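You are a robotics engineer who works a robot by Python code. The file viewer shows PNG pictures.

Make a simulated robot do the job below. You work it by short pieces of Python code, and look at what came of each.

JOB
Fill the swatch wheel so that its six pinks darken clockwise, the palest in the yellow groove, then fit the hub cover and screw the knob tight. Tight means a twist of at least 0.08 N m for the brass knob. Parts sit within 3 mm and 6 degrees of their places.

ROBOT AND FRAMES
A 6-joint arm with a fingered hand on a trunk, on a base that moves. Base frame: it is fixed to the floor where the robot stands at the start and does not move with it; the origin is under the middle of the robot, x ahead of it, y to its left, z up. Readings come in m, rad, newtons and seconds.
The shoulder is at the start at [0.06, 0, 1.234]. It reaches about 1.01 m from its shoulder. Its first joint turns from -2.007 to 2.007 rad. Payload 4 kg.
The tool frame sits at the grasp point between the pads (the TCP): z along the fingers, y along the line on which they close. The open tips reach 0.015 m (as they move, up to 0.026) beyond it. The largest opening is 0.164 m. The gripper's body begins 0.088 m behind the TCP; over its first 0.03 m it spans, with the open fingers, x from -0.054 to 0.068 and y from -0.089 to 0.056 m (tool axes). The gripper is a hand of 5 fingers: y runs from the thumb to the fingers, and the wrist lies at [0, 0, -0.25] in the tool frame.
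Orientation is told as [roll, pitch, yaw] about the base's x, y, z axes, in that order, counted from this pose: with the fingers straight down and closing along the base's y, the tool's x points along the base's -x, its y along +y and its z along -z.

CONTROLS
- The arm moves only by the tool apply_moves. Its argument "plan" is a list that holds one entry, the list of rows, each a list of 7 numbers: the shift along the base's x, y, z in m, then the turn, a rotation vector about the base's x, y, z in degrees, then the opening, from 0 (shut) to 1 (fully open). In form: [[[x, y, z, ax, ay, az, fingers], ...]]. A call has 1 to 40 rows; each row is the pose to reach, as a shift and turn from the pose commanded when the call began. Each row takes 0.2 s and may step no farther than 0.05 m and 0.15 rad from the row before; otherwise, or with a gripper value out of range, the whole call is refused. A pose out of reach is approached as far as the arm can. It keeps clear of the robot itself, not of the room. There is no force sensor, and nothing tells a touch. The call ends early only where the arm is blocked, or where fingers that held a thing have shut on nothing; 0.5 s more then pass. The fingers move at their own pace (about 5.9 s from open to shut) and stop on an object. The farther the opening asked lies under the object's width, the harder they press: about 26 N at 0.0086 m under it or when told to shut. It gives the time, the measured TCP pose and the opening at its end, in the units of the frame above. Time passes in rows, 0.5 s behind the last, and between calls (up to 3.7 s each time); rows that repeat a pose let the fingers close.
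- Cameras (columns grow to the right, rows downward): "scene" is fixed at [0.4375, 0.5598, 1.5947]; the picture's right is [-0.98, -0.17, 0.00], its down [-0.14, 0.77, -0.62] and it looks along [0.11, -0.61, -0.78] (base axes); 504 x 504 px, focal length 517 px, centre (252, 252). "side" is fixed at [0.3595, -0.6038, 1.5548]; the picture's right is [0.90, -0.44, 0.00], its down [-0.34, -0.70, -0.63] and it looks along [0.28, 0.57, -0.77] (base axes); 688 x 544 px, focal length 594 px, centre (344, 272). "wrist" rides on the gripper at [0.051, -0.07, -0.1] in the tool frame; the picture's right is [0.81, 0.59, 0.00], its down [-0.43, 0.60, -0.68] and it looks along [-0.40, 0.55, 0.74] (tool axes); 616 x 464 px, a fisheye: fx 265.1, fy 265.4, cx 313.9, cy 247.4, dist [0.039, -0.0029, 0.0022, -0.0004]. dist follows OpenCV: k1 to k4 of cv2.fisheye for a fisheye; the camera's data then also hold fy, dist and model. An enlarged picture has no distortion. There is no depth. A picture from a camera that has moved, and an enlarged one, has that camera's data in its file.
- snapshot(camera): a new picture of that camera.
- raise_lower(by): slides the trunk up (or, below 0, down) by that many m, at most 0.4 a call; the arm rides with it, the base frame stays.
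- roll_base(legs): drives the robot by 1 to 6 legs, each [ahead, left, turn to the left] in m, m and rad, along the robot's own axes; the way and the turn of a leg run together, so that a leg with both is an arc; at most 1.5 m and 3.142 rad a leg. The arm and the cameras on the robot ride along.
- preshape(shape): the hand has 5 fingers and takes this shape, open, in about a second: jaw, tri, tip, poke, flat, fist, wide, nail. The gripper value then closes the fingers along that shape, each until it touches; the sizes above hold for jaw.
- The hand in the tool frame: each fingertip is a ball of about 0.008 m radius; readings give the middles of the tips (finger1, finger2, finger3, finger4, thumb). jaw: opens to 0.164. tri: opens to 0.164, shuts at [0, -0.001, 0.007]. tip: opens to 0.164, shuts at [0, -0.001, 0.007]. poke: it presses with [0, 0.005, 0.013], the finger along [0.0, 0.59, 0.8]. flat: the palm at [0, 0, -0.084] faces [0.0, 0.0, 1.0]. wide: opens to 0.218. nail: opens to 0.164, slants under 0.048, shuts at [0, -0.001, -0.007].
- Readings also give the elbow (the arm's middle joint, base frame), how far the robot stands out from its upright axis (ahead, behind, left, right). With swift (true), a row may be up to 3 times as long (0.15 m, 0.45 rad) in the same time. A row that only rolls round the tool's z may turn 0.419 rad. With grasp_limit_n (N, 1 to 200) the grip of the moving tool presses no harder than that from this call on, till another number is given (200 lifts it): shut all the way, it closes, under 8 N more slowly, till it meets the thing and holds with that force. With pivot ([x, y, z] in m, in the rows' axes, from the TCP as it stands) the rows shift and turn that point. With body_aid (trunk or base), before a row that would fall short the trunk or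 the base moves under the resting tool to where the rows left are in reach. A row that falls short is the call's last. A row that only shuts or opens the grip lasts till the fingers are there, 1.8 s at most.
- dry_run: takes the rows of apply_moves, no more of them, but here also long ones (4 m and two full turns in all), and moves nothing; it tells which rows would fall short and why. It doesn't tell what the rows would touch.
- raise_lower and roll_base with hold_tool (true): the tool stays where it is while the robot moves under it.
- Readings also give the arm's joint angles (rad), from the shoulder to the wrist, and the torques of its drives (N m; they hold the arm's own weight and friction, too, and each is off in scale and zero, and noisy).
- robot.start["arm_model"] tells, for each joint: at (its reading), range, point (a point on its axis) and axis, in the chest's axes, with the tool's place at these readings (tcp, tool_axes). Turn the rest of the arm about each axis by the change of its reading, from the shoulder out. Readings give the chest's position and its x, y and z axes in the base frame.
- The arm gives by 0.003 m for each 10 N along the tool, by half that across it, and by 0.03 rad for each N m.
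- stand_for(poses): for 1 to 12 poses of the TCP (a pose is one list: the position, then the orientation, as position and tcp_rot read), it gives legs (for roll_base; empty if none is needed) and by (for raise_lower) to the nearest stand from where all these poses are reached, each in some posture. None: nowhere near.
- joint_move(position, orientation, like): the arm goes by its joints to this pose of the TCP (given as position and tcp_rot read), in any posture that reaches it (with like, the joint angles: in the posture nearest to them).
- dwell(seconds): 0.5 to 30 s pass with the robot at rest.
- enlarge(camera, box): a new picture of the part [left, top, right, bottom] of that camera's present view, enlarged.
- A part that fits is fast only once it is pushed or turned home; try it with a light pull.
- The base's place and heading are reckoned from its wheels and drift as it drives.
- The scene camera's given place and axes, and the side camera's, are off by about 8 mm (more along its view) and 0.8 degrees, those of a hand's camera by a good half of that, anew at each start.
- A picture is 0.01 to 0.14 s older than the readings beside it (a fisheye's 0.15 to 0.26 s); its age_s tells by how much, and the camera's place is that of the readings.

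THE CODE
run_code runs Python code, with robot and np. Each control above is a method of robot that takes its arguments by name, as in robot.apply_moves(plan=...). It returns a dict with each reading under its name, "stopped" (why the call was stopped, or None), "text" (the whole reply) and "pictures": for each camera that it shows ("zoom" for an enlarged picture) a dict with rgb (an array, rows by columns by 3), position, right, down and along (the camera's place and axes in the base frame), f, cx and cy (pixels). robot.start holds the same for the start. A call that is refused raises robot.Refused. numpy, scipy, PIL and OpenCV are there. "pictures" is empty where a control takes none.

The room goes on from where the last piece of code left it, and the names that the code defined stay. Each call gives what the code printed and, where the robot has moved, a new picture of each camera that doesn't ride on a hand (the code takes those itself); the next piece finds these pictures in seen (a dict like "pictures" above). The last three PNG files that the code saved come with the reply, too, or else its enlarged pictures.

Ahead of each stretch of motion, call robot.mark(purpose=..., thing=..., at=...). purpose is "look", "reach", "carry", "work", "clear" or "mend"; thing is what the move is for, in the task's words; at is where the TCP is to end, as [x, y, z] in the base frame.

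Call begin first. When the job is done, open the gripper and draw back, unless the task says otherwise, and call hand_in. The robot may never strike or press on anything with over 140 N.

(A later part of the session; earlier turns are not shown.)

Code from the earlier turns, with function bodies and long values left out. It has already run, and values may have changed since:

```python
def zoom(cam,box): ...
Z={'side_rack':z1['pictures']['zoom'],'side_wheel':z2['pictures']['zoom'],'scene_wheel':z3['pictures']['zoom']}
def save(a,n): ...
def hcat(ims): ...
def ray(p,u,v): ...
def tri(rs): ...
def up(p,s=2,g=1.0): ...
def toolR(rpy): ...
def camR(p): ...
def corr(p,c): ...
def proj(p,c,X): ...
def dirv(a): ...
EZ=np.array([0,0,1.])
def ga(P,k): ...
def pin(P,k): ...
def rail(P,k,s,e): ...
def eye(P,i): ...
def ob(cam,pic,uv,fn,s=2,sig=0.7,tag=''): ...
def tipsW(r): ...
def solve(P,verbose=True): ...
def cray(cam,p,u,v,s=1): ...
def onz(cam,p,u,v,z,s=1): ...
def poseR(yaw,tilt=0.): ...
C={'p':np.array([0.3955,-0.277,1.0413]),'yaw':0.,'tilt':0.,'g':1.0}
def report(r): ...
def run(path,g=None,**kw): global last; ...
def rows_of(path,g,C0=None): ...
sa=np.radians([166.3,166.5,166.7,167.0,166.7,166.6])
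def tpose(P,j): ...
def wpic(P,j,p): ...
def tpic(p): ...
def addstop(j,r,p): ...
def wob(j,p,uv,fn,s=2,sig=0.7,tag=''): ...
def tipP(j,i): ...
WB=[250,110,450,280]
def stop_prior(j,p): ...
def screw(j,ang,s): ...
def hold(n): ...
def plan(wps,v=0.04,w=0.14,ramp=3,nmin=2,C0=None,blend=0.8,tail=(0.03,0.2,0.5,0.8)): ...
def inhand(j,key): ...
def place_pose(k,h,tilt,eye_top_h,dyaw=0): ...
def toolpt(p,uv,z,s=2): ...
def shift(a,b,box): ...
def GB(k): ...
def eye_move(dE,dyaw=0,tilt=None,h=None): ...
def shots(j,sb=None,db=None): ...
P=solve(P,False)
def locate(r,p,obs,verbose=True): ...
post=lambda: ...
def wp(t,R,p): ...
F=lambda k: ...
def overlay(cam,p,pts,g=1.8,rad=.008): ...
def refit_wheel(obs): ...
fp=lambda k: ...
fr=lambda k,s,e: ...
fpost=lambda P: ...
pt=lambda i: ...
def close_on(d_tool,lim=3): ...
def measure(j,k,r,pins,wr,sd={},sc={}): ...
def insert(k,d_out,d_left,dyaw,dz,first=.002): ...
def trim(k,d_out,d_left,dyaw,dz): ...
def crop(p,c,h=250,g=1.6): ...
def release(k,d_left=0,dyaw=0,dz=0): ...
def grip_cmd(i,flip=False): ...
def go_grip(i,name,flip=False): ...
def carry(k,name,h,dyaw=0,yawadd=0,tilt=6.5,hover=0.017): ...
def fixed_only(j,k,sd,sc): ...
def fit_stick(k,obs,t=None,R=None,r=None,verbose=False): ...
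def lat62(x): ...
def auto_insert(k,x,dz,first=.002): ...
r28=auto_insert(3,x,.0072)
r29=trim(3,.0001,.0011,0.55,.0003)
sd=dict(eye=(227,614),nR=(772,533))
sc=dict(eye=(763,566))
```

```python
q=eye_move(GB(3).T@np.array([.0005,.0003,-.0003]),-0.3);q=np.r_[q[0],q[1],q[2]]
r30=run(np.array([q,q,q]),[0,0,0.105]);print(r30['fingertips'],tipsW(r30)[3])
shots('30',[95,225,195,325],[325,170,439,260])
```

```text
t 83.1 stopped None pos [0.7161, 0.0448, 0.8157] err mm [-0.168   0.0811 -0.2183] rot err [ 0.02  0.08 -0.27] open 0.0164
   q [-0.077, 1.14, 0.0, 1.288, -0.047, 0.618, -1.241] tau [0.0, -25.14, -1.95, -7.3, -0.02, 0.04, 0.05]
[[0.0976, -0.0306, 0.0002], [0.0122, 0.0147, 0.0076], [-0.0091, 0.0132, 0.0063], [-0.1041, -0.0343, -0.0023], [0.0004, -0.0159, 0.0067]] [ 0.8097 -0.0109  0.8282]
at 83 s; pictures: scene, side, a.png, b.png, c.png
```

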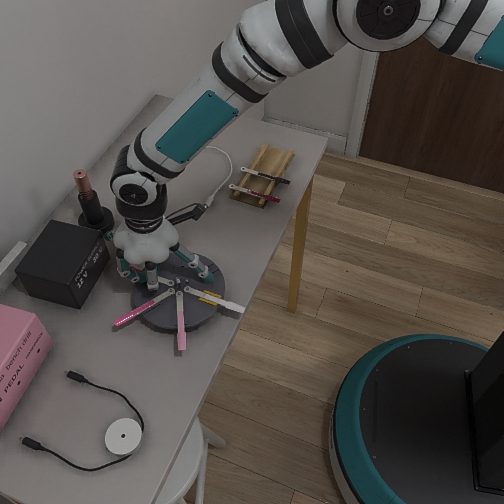

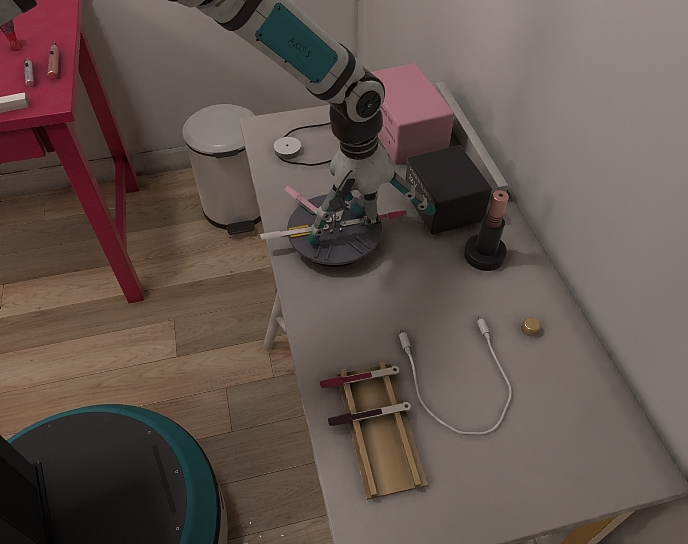

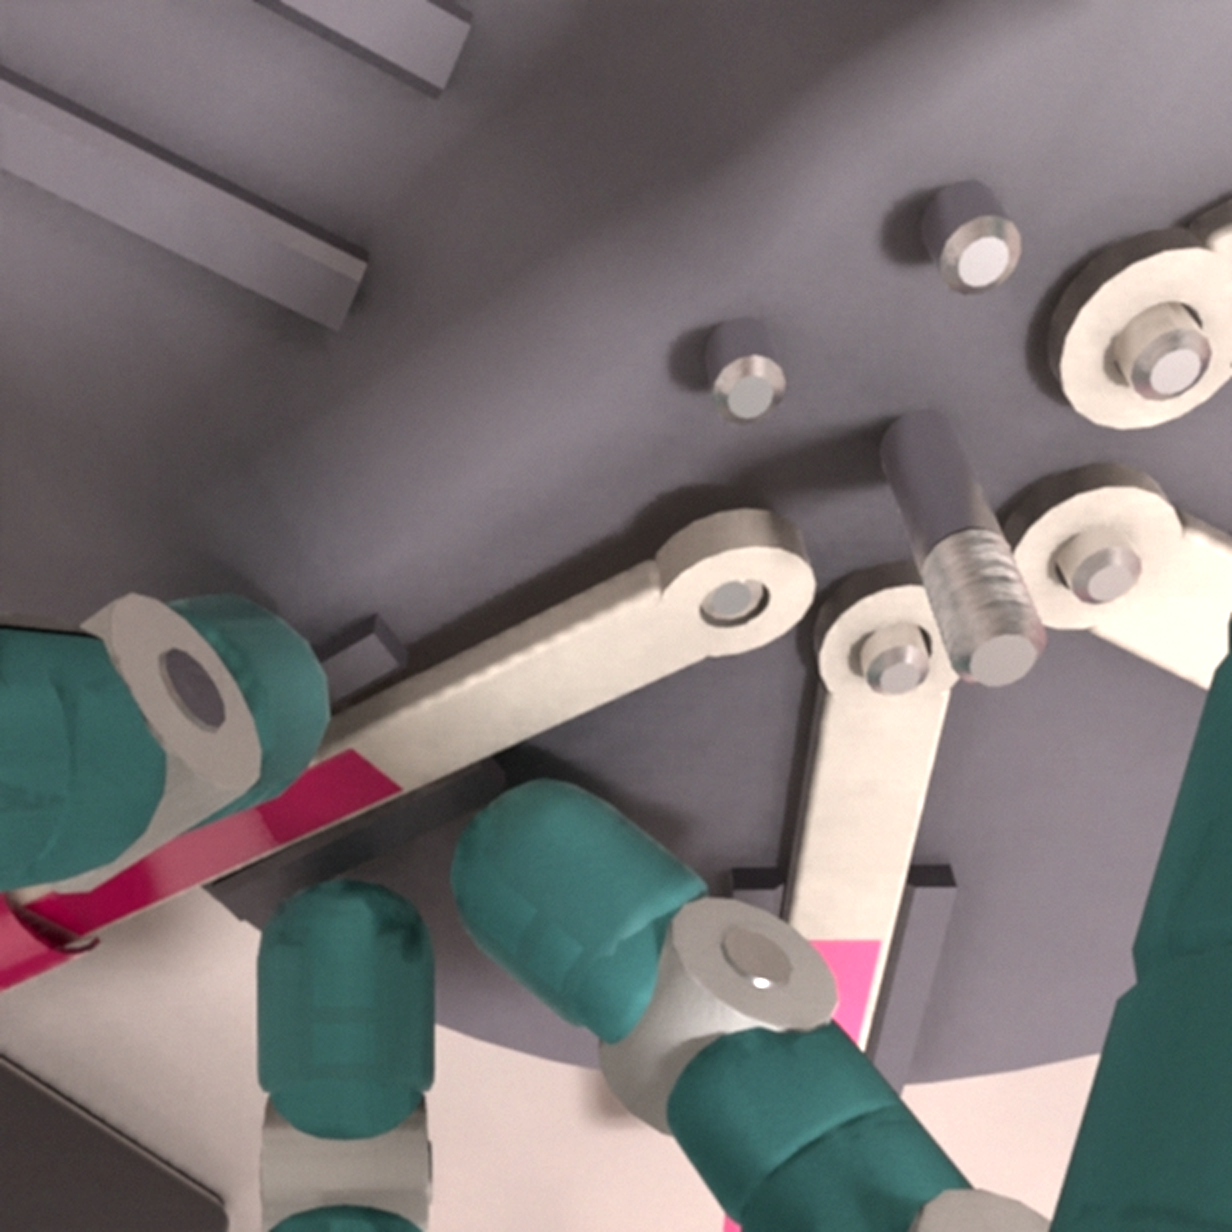

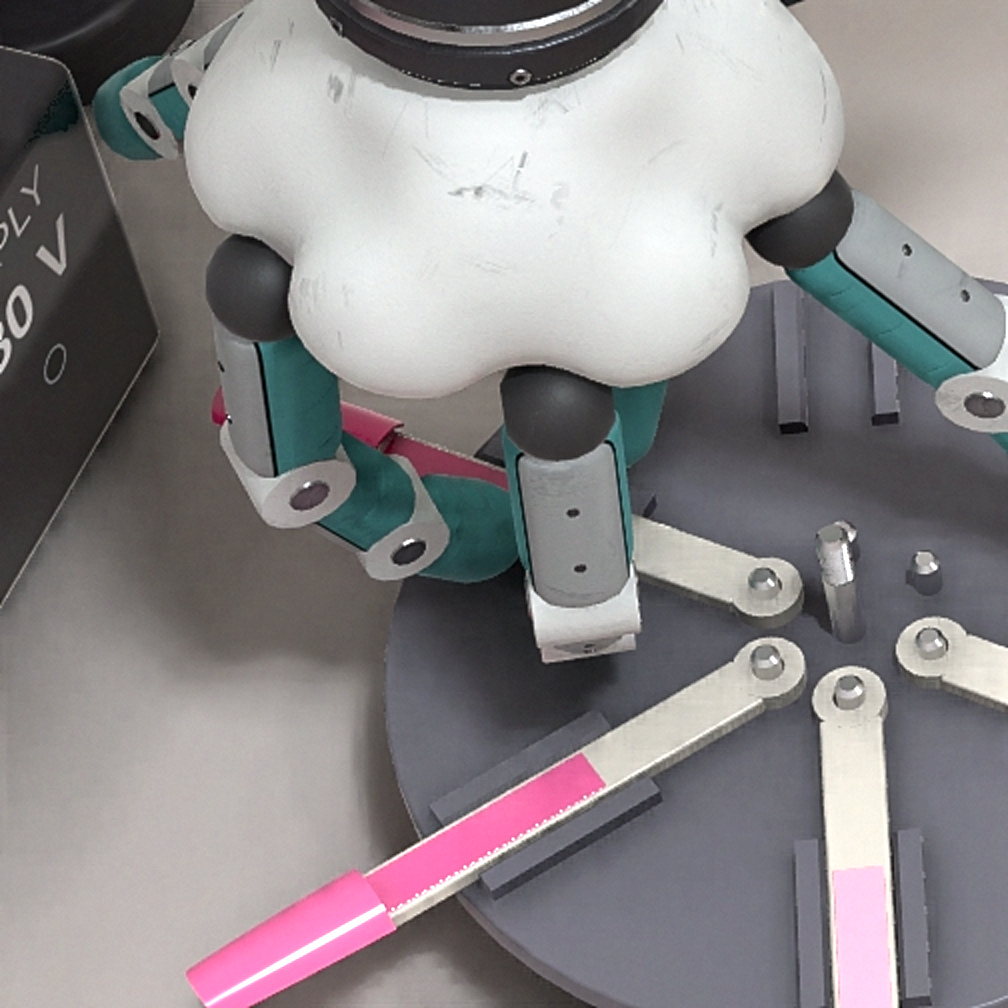

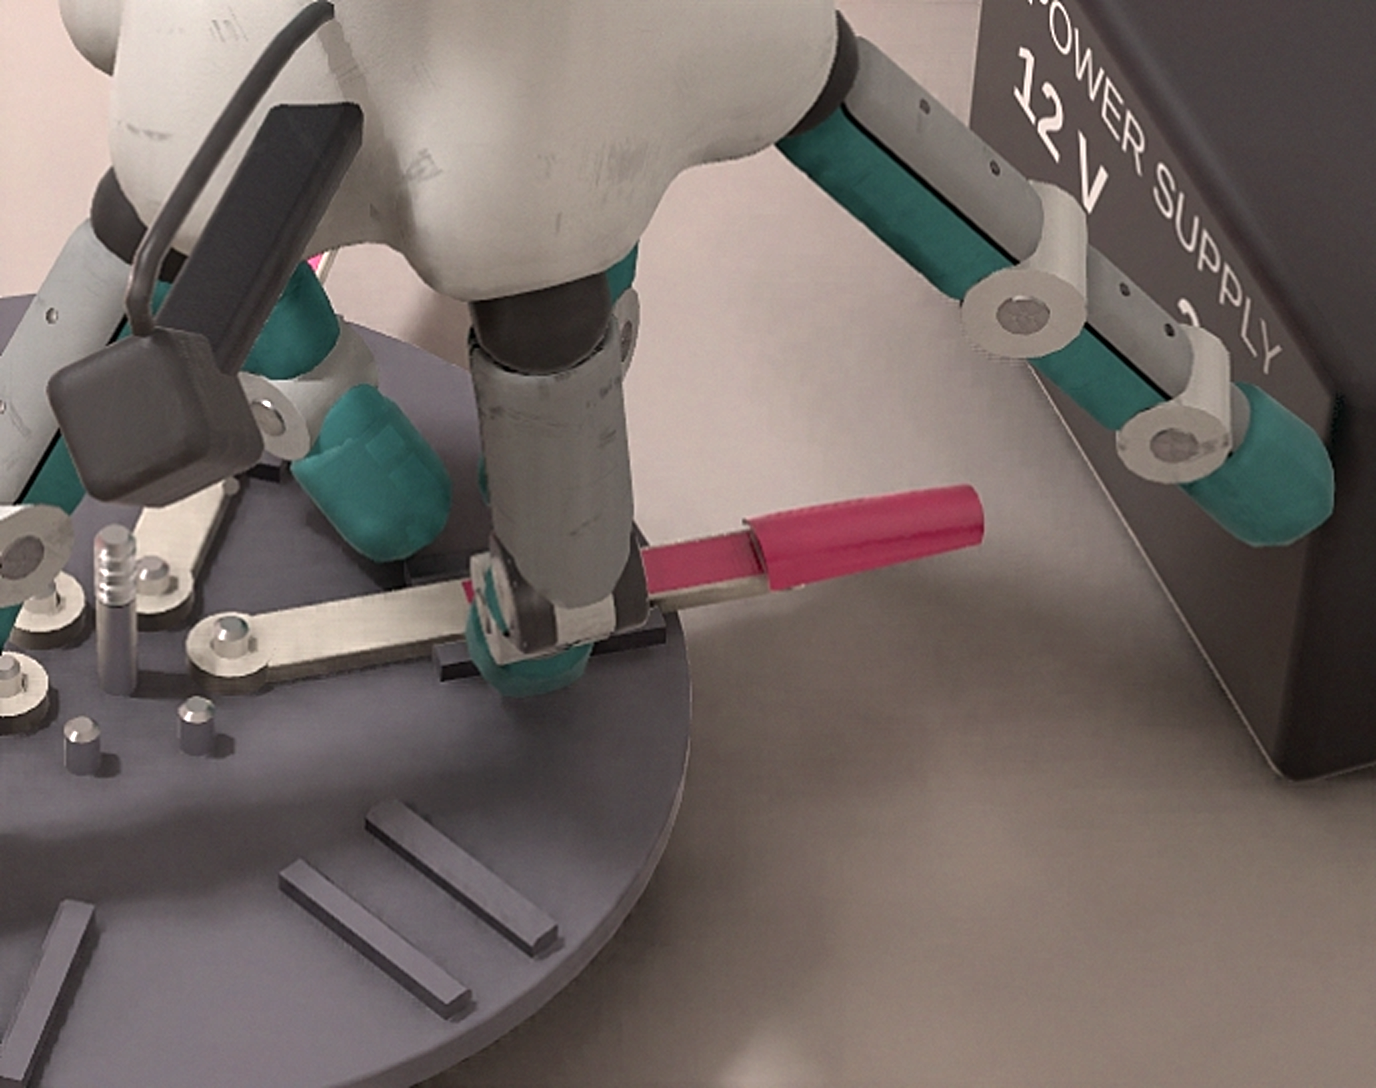

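```python
Z['side30b']=zoom('side',[335,200,415,240]);Z['scene30b']=zoom('scene',[110,250,180,300])
save(up(Z['side30b'],2,1.9),'a.png');save(up(Z['scene30b'],2,1.9),'b.png')
fixed_only('30',3,dict(eye=(231,645),nR=(772,591),nL=(742,521)),dict(eye=(766,586),nR=(405,426)))
```

```text
res 1.2 eye (out,left,up) mm [ 0.   -0.4   3.89] +- [0.11 0.21 0.26] roll,pitch,yaw [-0.71  0.88  0.73] at62 [61.96  0.37  0.93] lag [0. 0. 0.]
at 83 s; pictures: a.png, b.png
```

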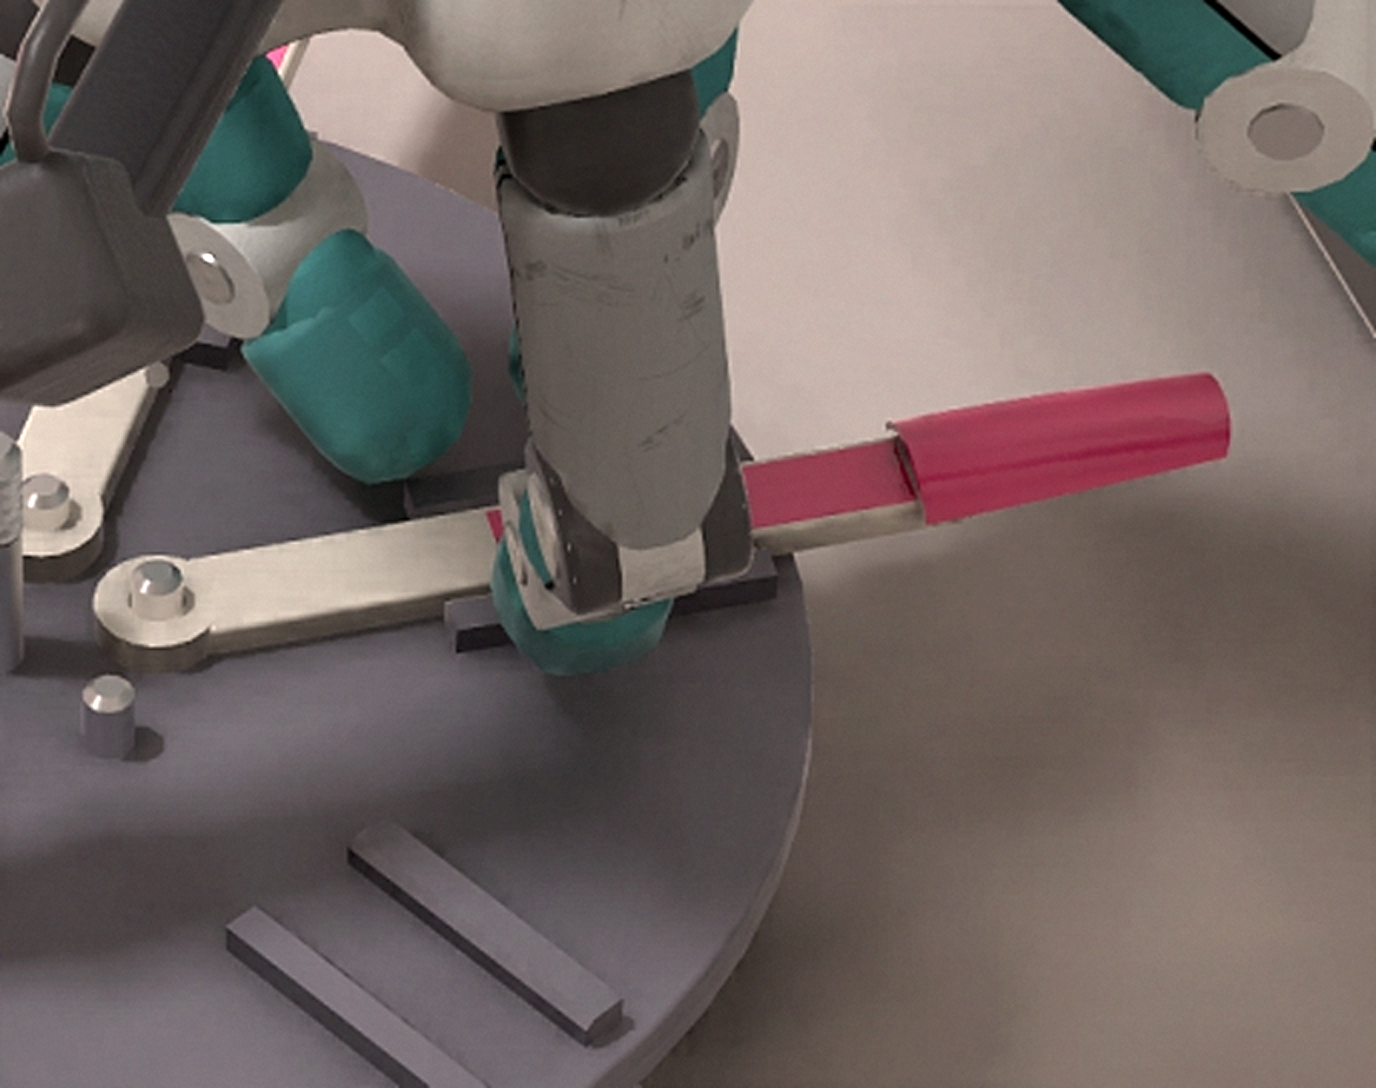

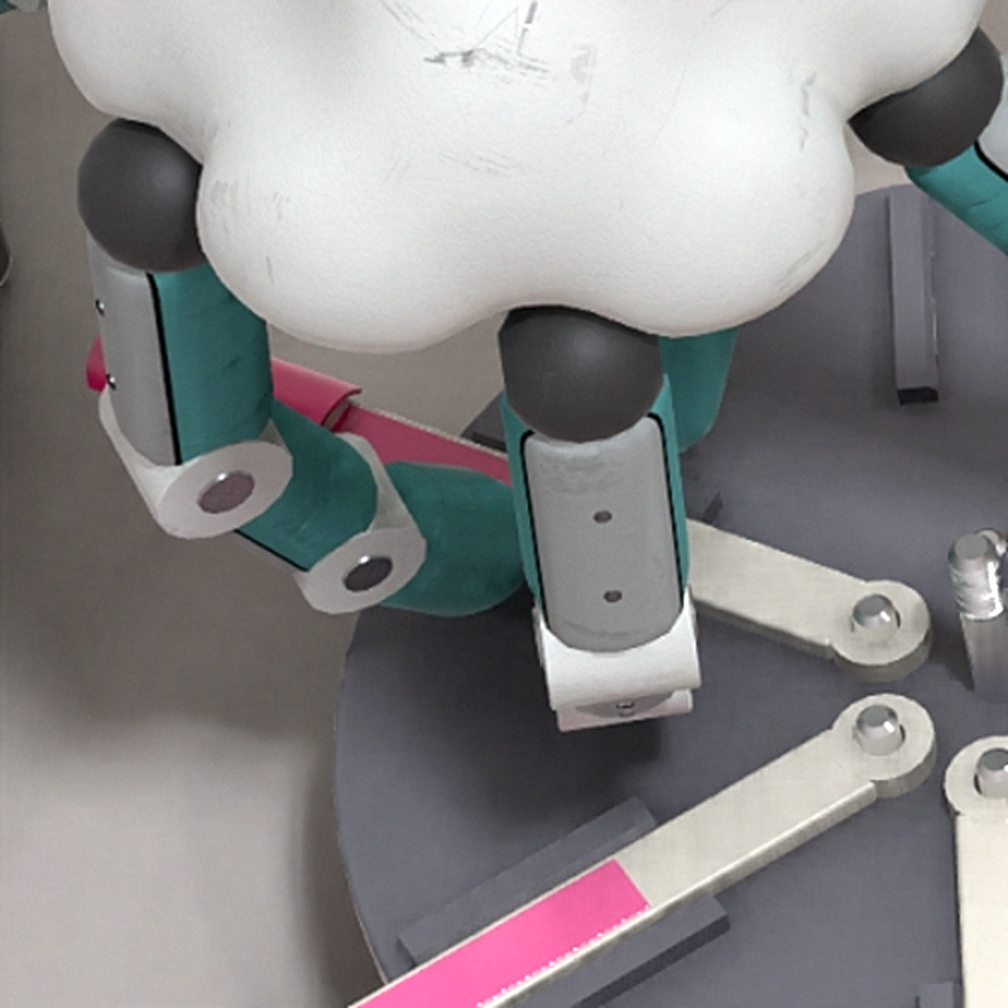

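```python
def fit40(f):
    for s in (1,1.1,1.25,1.5):
        p=f(s)
        if len(p)<=40: break
    return p
def go_grip(i,name,away=(0,0,0)):
    gp,yaw=grip_cmd(i);aw=np.array(away,float)
    robot.mark(purpose='reach',thing=name,at=[float(x) for x in gp])
    path=fit40(lambda s:plan([(C['p']+EZ*0.02+aw,C['yaw'],C['tilt']),(np.r_[(C['p']+2*aw)[:2],0.872],C['yaw'],C['tilt']*.5),(np.r_[gp[:2],0.86],yaw,0),(gp+EZ*.022,yaw,0),(gp,yaw,0)],v=[.02*s,.03*s,.045,.025*s,.007*s],w=.145,blend=0.6))
    print(len(path));return run(path,0.105)
DG=0.048
r31=go_grip(0,'dark red swatch',(-.011,-.002,0));print(r31['fingertips'])
Z['w31']=zoom('wrist',WB);save(up(Z['w31'],2,1.3),'a.png')
Z['scene31']=zoom('scene',[105,225,255,360]);save(up(Z['scene31'],2,1.5),'b.png')
```

```text
33
t 90.6 stopped None pos [0.5747, -0.2247, 0.7869] err mm [ 1.9039 -0.1088  0.0839] rot err [0.04 0.17 0.09] open 0.0166
   q [0.414, 1.065, 0.0, 1.566, 0.002, 0.513, 1.393] tau [-0.19, -22.89, -1.95, -5.8, 0.04, 0.08, 0.08]
[[0.1103, -0.0359, -0.0081], [0.0105, 0.0137, 0.007], [-0.0091, 0.0132, 0.0063], [-0.112, -0.036, -0.0107], [0.0001, -0.0169, 0.0069]]
at 91 s; pictures: scene, side, a.png, b.png
```

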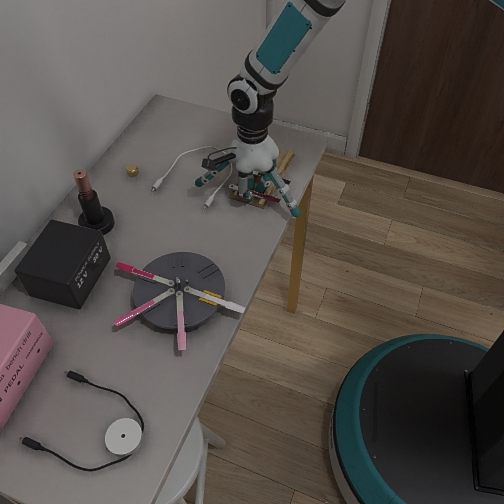

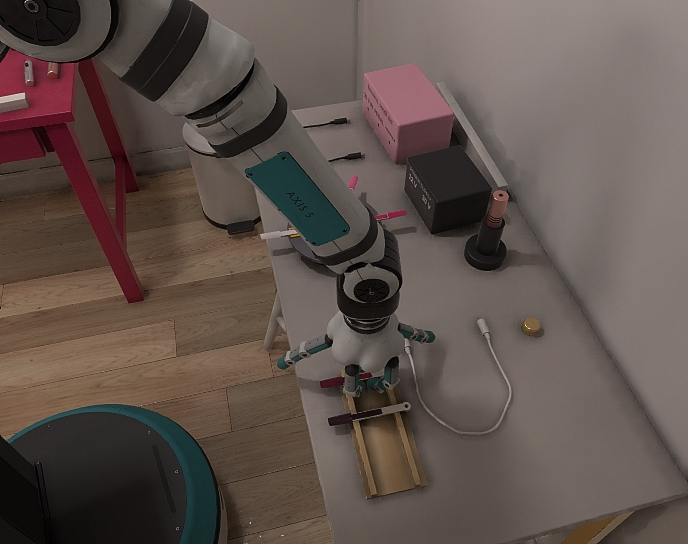

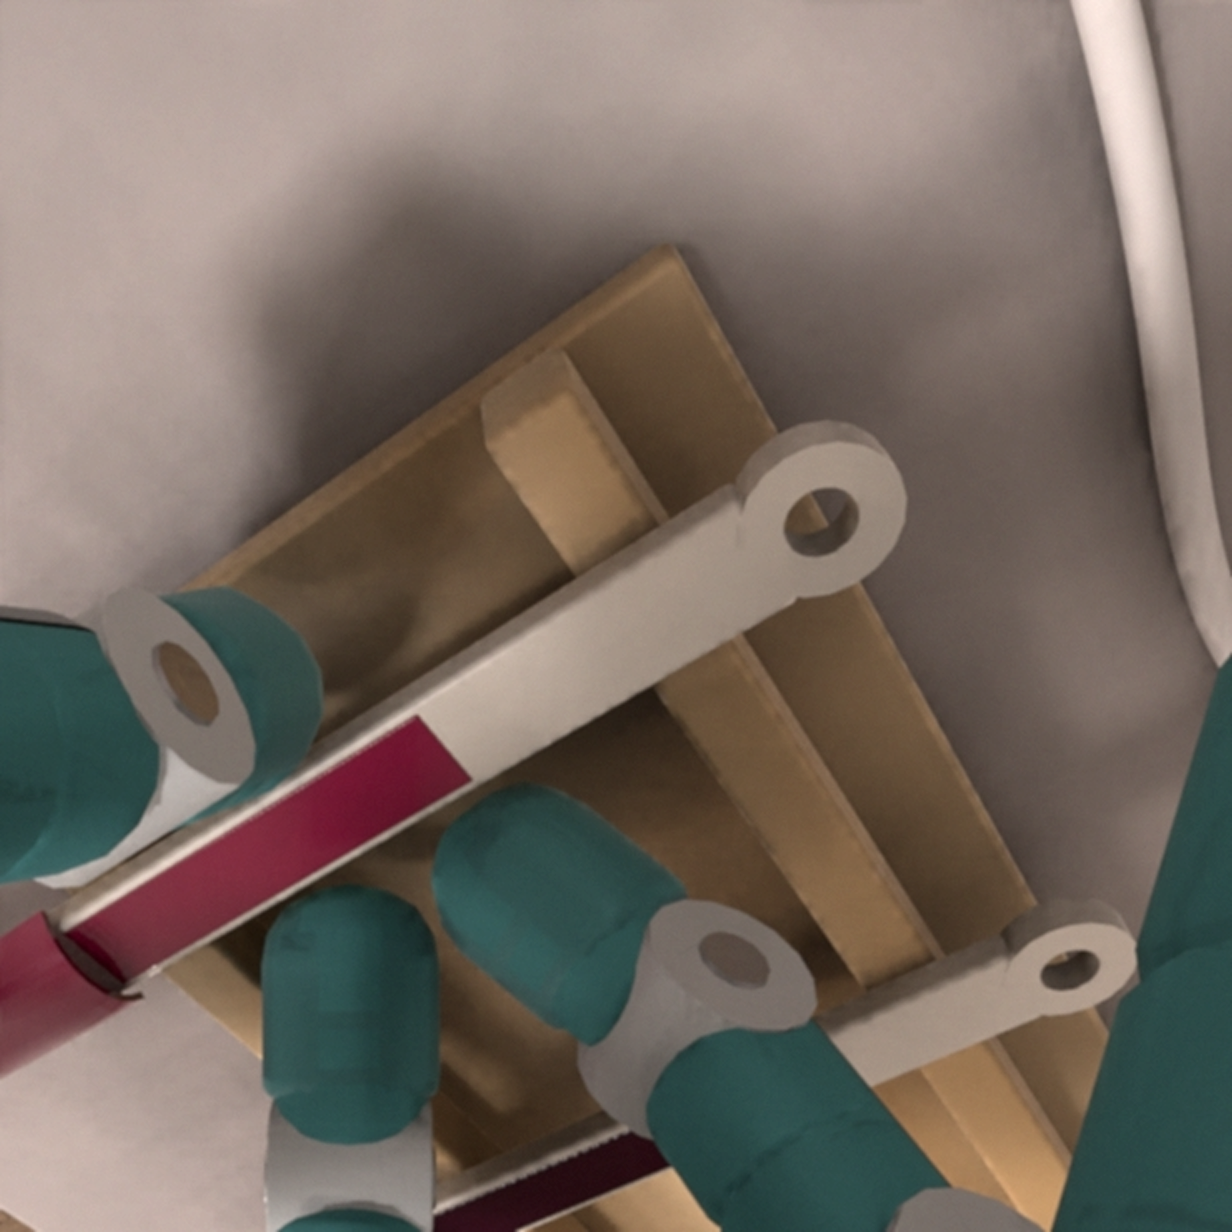

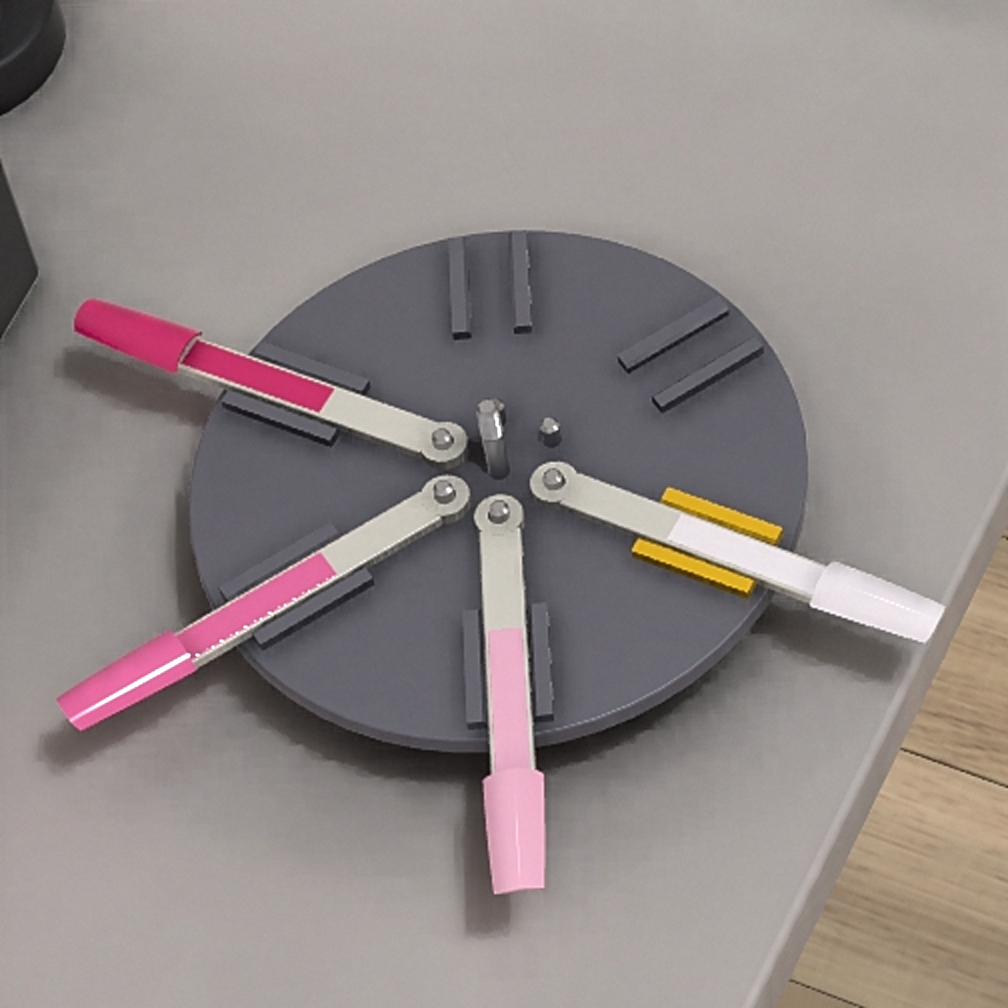

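```python
t,R=locate(r31,Z['w31'],[(eye(P,0),(821.5,522)),(pt(0),(445,747))])
g_=R.T@(eye(P,0)+dirv(sa[0])*DG-t)*1000;print('eye',R.T@(eye(P,0)-t)*1000,'grip',g_)
r=close_on([0,np.clip((g_[1]+1.5)/1000*.6,-.001,.001),np.clip((g_[2]-5.8)/1000,0,.001)])
assert 0.007<r['opening']<0.0118
OFF=np.array([-0.0008,0.0018,0.0])
r32=carry(4,'dark red swatch',np.array([.0485,-.002,.006]),0.2,tilt=6.5,hover=.0155);print(r32['fingertips'])
SB4=[133,225,223,315];DB4=[300,195,414,285]
shots('32',SB4,DB4)
```

```text
locate res 0.6 true-cmd [ 0.2638 -1.0578  0.1194] true-read [-1.6401 -0.9489  0.0355]
eye [48.1722 -2.7642  6.4807] grip [ 0.1724 -2.8262  6.6197]
t 91.5 stopped None pos [0.5732, -0.2229, 0.785] err mm [ 0.2155  0.9181 -0.9964] rot err [0.04 0.17 0.09] open 0.0082
   q [0.412, 1.065, 0.0, 1.567, 0.002, 0.511, 1.395] tau [-0.03, -23.01, -1.98, -5.78, 0.18, 0.0, 0.05]
[[0.109, -0.035, -0.0072], [0.0081, 0.0101, 0.0062], [-0.0064, 0.0101, 0.0068], [-0.1112, -0.0365, -0.0085], [0.0003, -0.014, 0.0066]]
26 [ 0.6818 -0.0057  0.8239] -72.59700118019123
every row is in reach
t 97.6 stopped None pos [0.6827, -0.0056, 0.8226] err mm [ 0.9241  0.1041 -1.2797] rot err [-0.14 -0.04  0.06] open 0.0093
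   q [-0.035, 1.082, 0.0, 1.386, -0.183, 0.653, -0.126] tau [0.19, -24.15, -1.88, -6.84, 0.08, 0.16, -0.01]
[[0.1011, -0.0332, -0.0019], [0.0081, 0.0101, 0.0062], [-0.0064, 0.0101, 0.0068], [-0.1019, -0.032, -0.0017], [0.0006, -0.0139, 0.0067]]
at 98 s; pictures: scene, side, a.png, b.png, c.png
```

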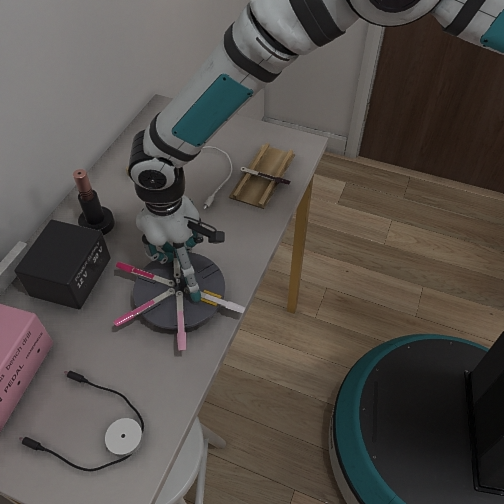

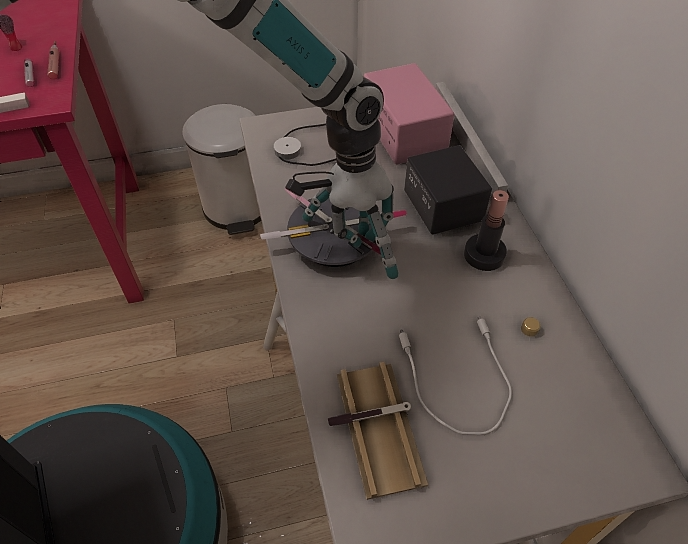

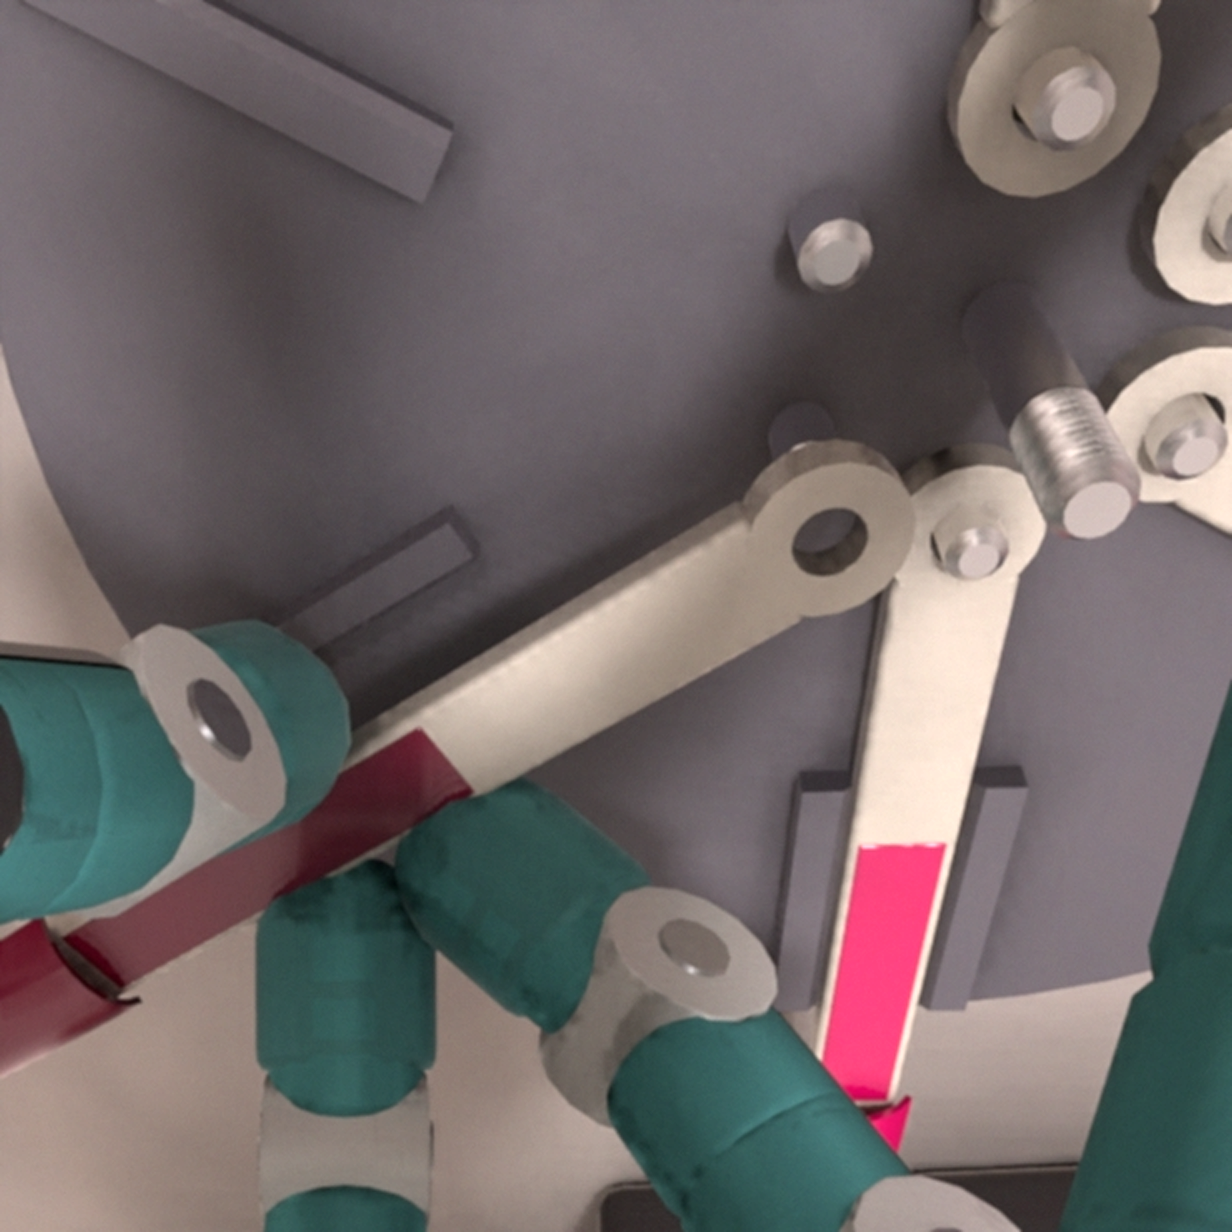

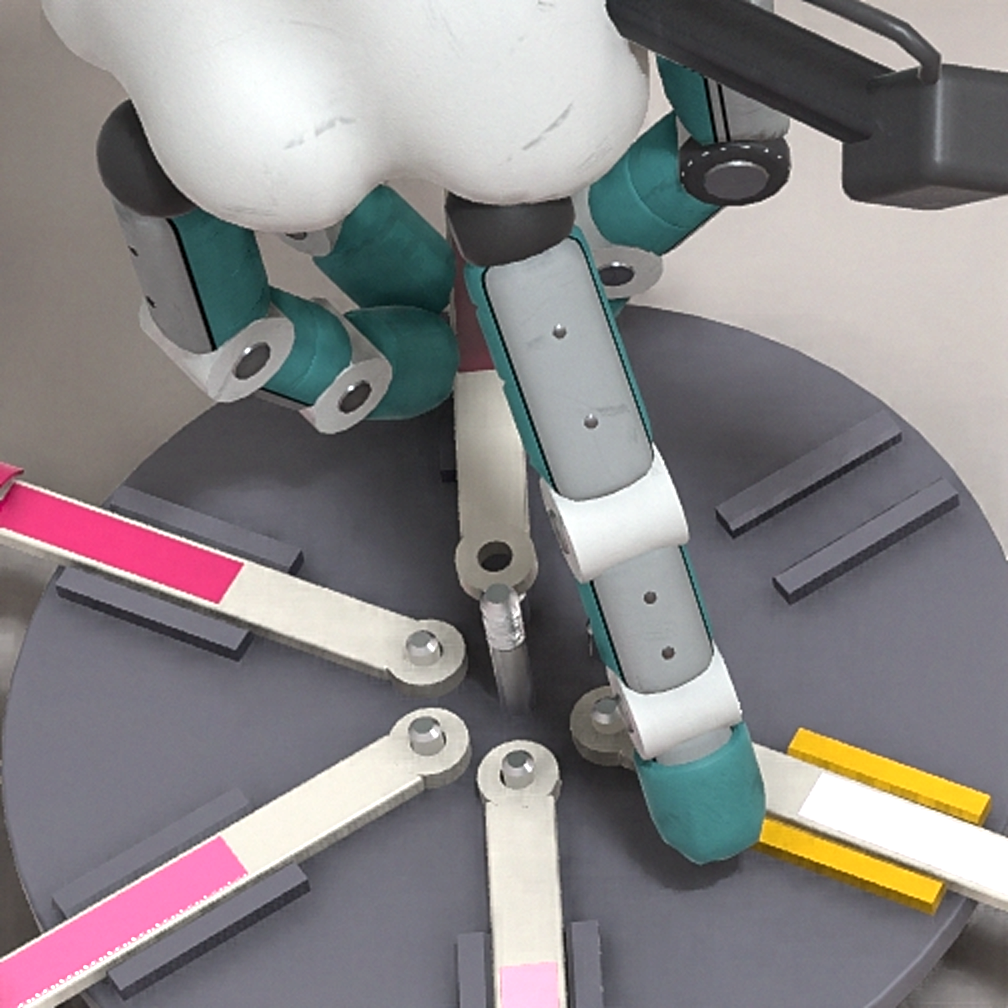

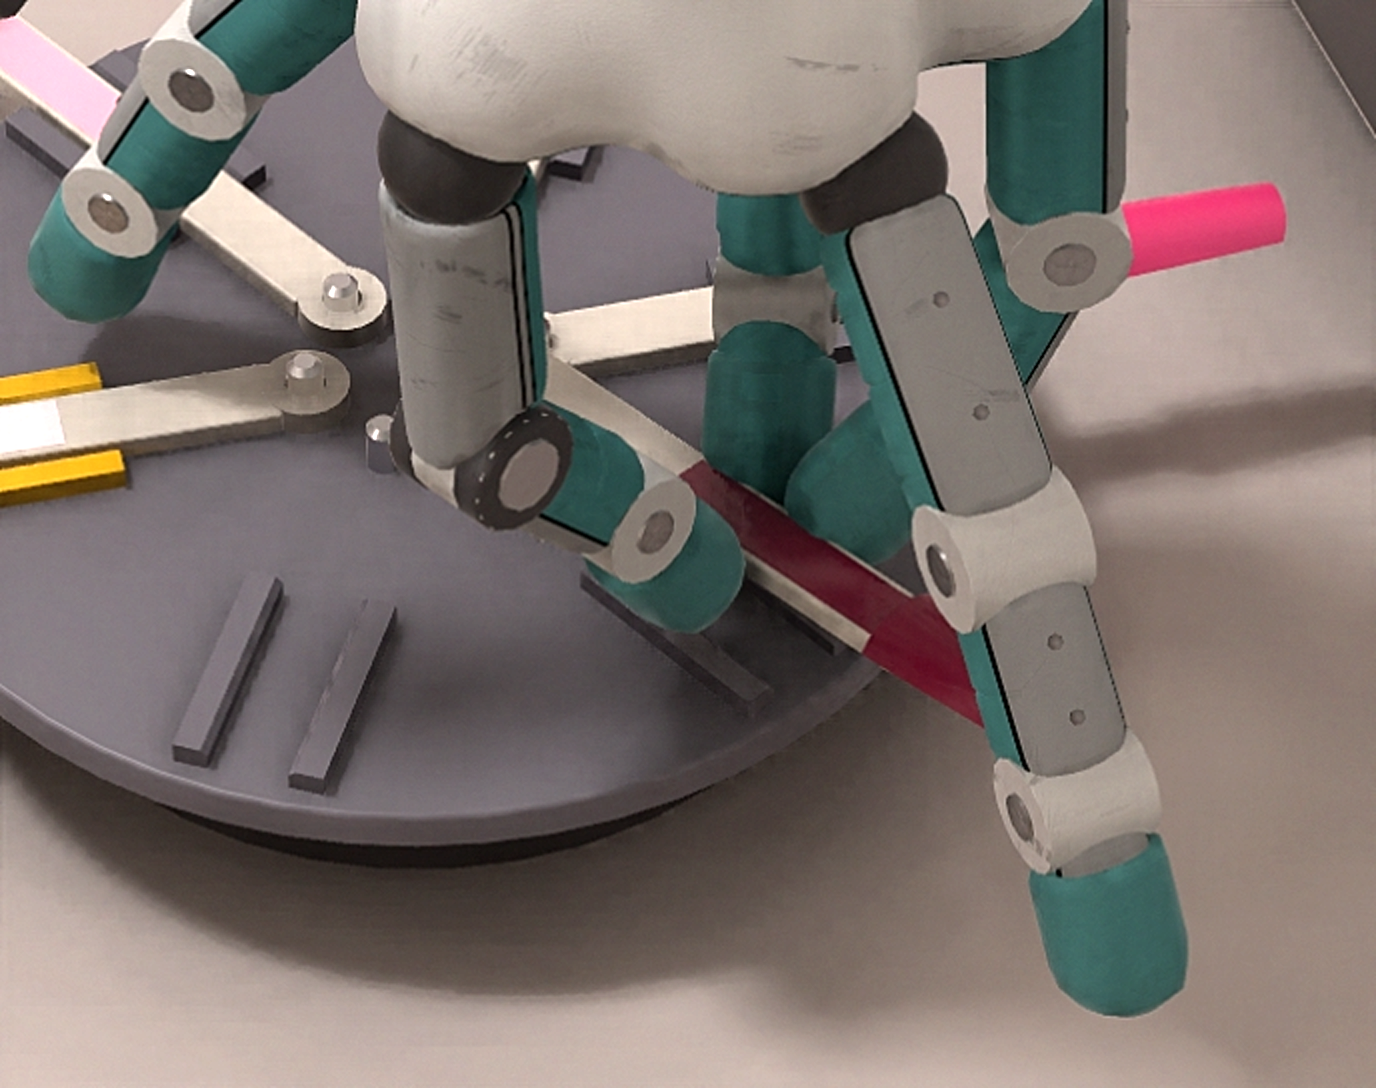

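```python
sd=dict(pL=(705,461),nR=(864,652));sc=dict(eye=(494,555))
x,H=measure('32',4,r32,{5:(836,263),0:(1078,113),2:(1194,455),3:(979,558),'post':(1098,509)},dict(eye=(829.5,542),pR=(420,728),pL=(473,793),nL=(141,1001)),sd,sc)
```

```text
locate res 1.2 true-cmd [0.1258 2.3634 0.0303] true-read [-0.7982  2.2592  1.31  ]
[('wrist', 'eye', [-1.0, 1.1]), ('wrist', 'pR', [0.8, 0.4]), ('wrist', 'pL', [0.9, -2.1]), ('wrist', 'nL', [-0.7, 0.8]), ('side', 'pL', [-1.4, -0.2]), ('side', 'nR', [0.7, 0.4]), ('scene', 'eye', [-0.2, -0.1])]
res 2.1 eye (out,left,up) mm [ 0.59  1.68 16.69] +- [0.19 0.18 0.29] roll,pitch,yaw [-3.83 -5.12 -0.27] at62 [62.52  1.44 20.23] lag [-0.37 -0.5   0.02]
in hand [47.893  -1.8226  4.8054] [-0.0901 -2.1129  6.0466]
tips [[-52.9, -29.9, 17.3], [40.2, 13.8, 19.9], [54.7, 13.8, 20.9], [148.8, -27.8, 40.4], [47.8, -10.2, 20.3]]
at 98 s; pictures: none, as the robot has not moved
```

```python
r33=auto_insert(4,x,.0074,first=.0025)
shots('33',SB4,DB4)
```

```text
corr -0.0005912917790497359 -0.0016831625845621047 0.27285574596193646
t 99.0 stopped None pos [0.6824, -0.0047, 0.8161] err mm [ 2.1958  0.8613 -0.3797] rot err [-0.03 -0.01 -0.21] open 0.0093
   q [-0.035, 1.096, 0.0, 1.381, -0.183, 0.642, -0.124] tau [0.19, -23.56, -1.84, -6.05, 0.09, 0.1, -0.01]
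at 99 s; pictures: scene, side, a.png, b.png, c.png
```

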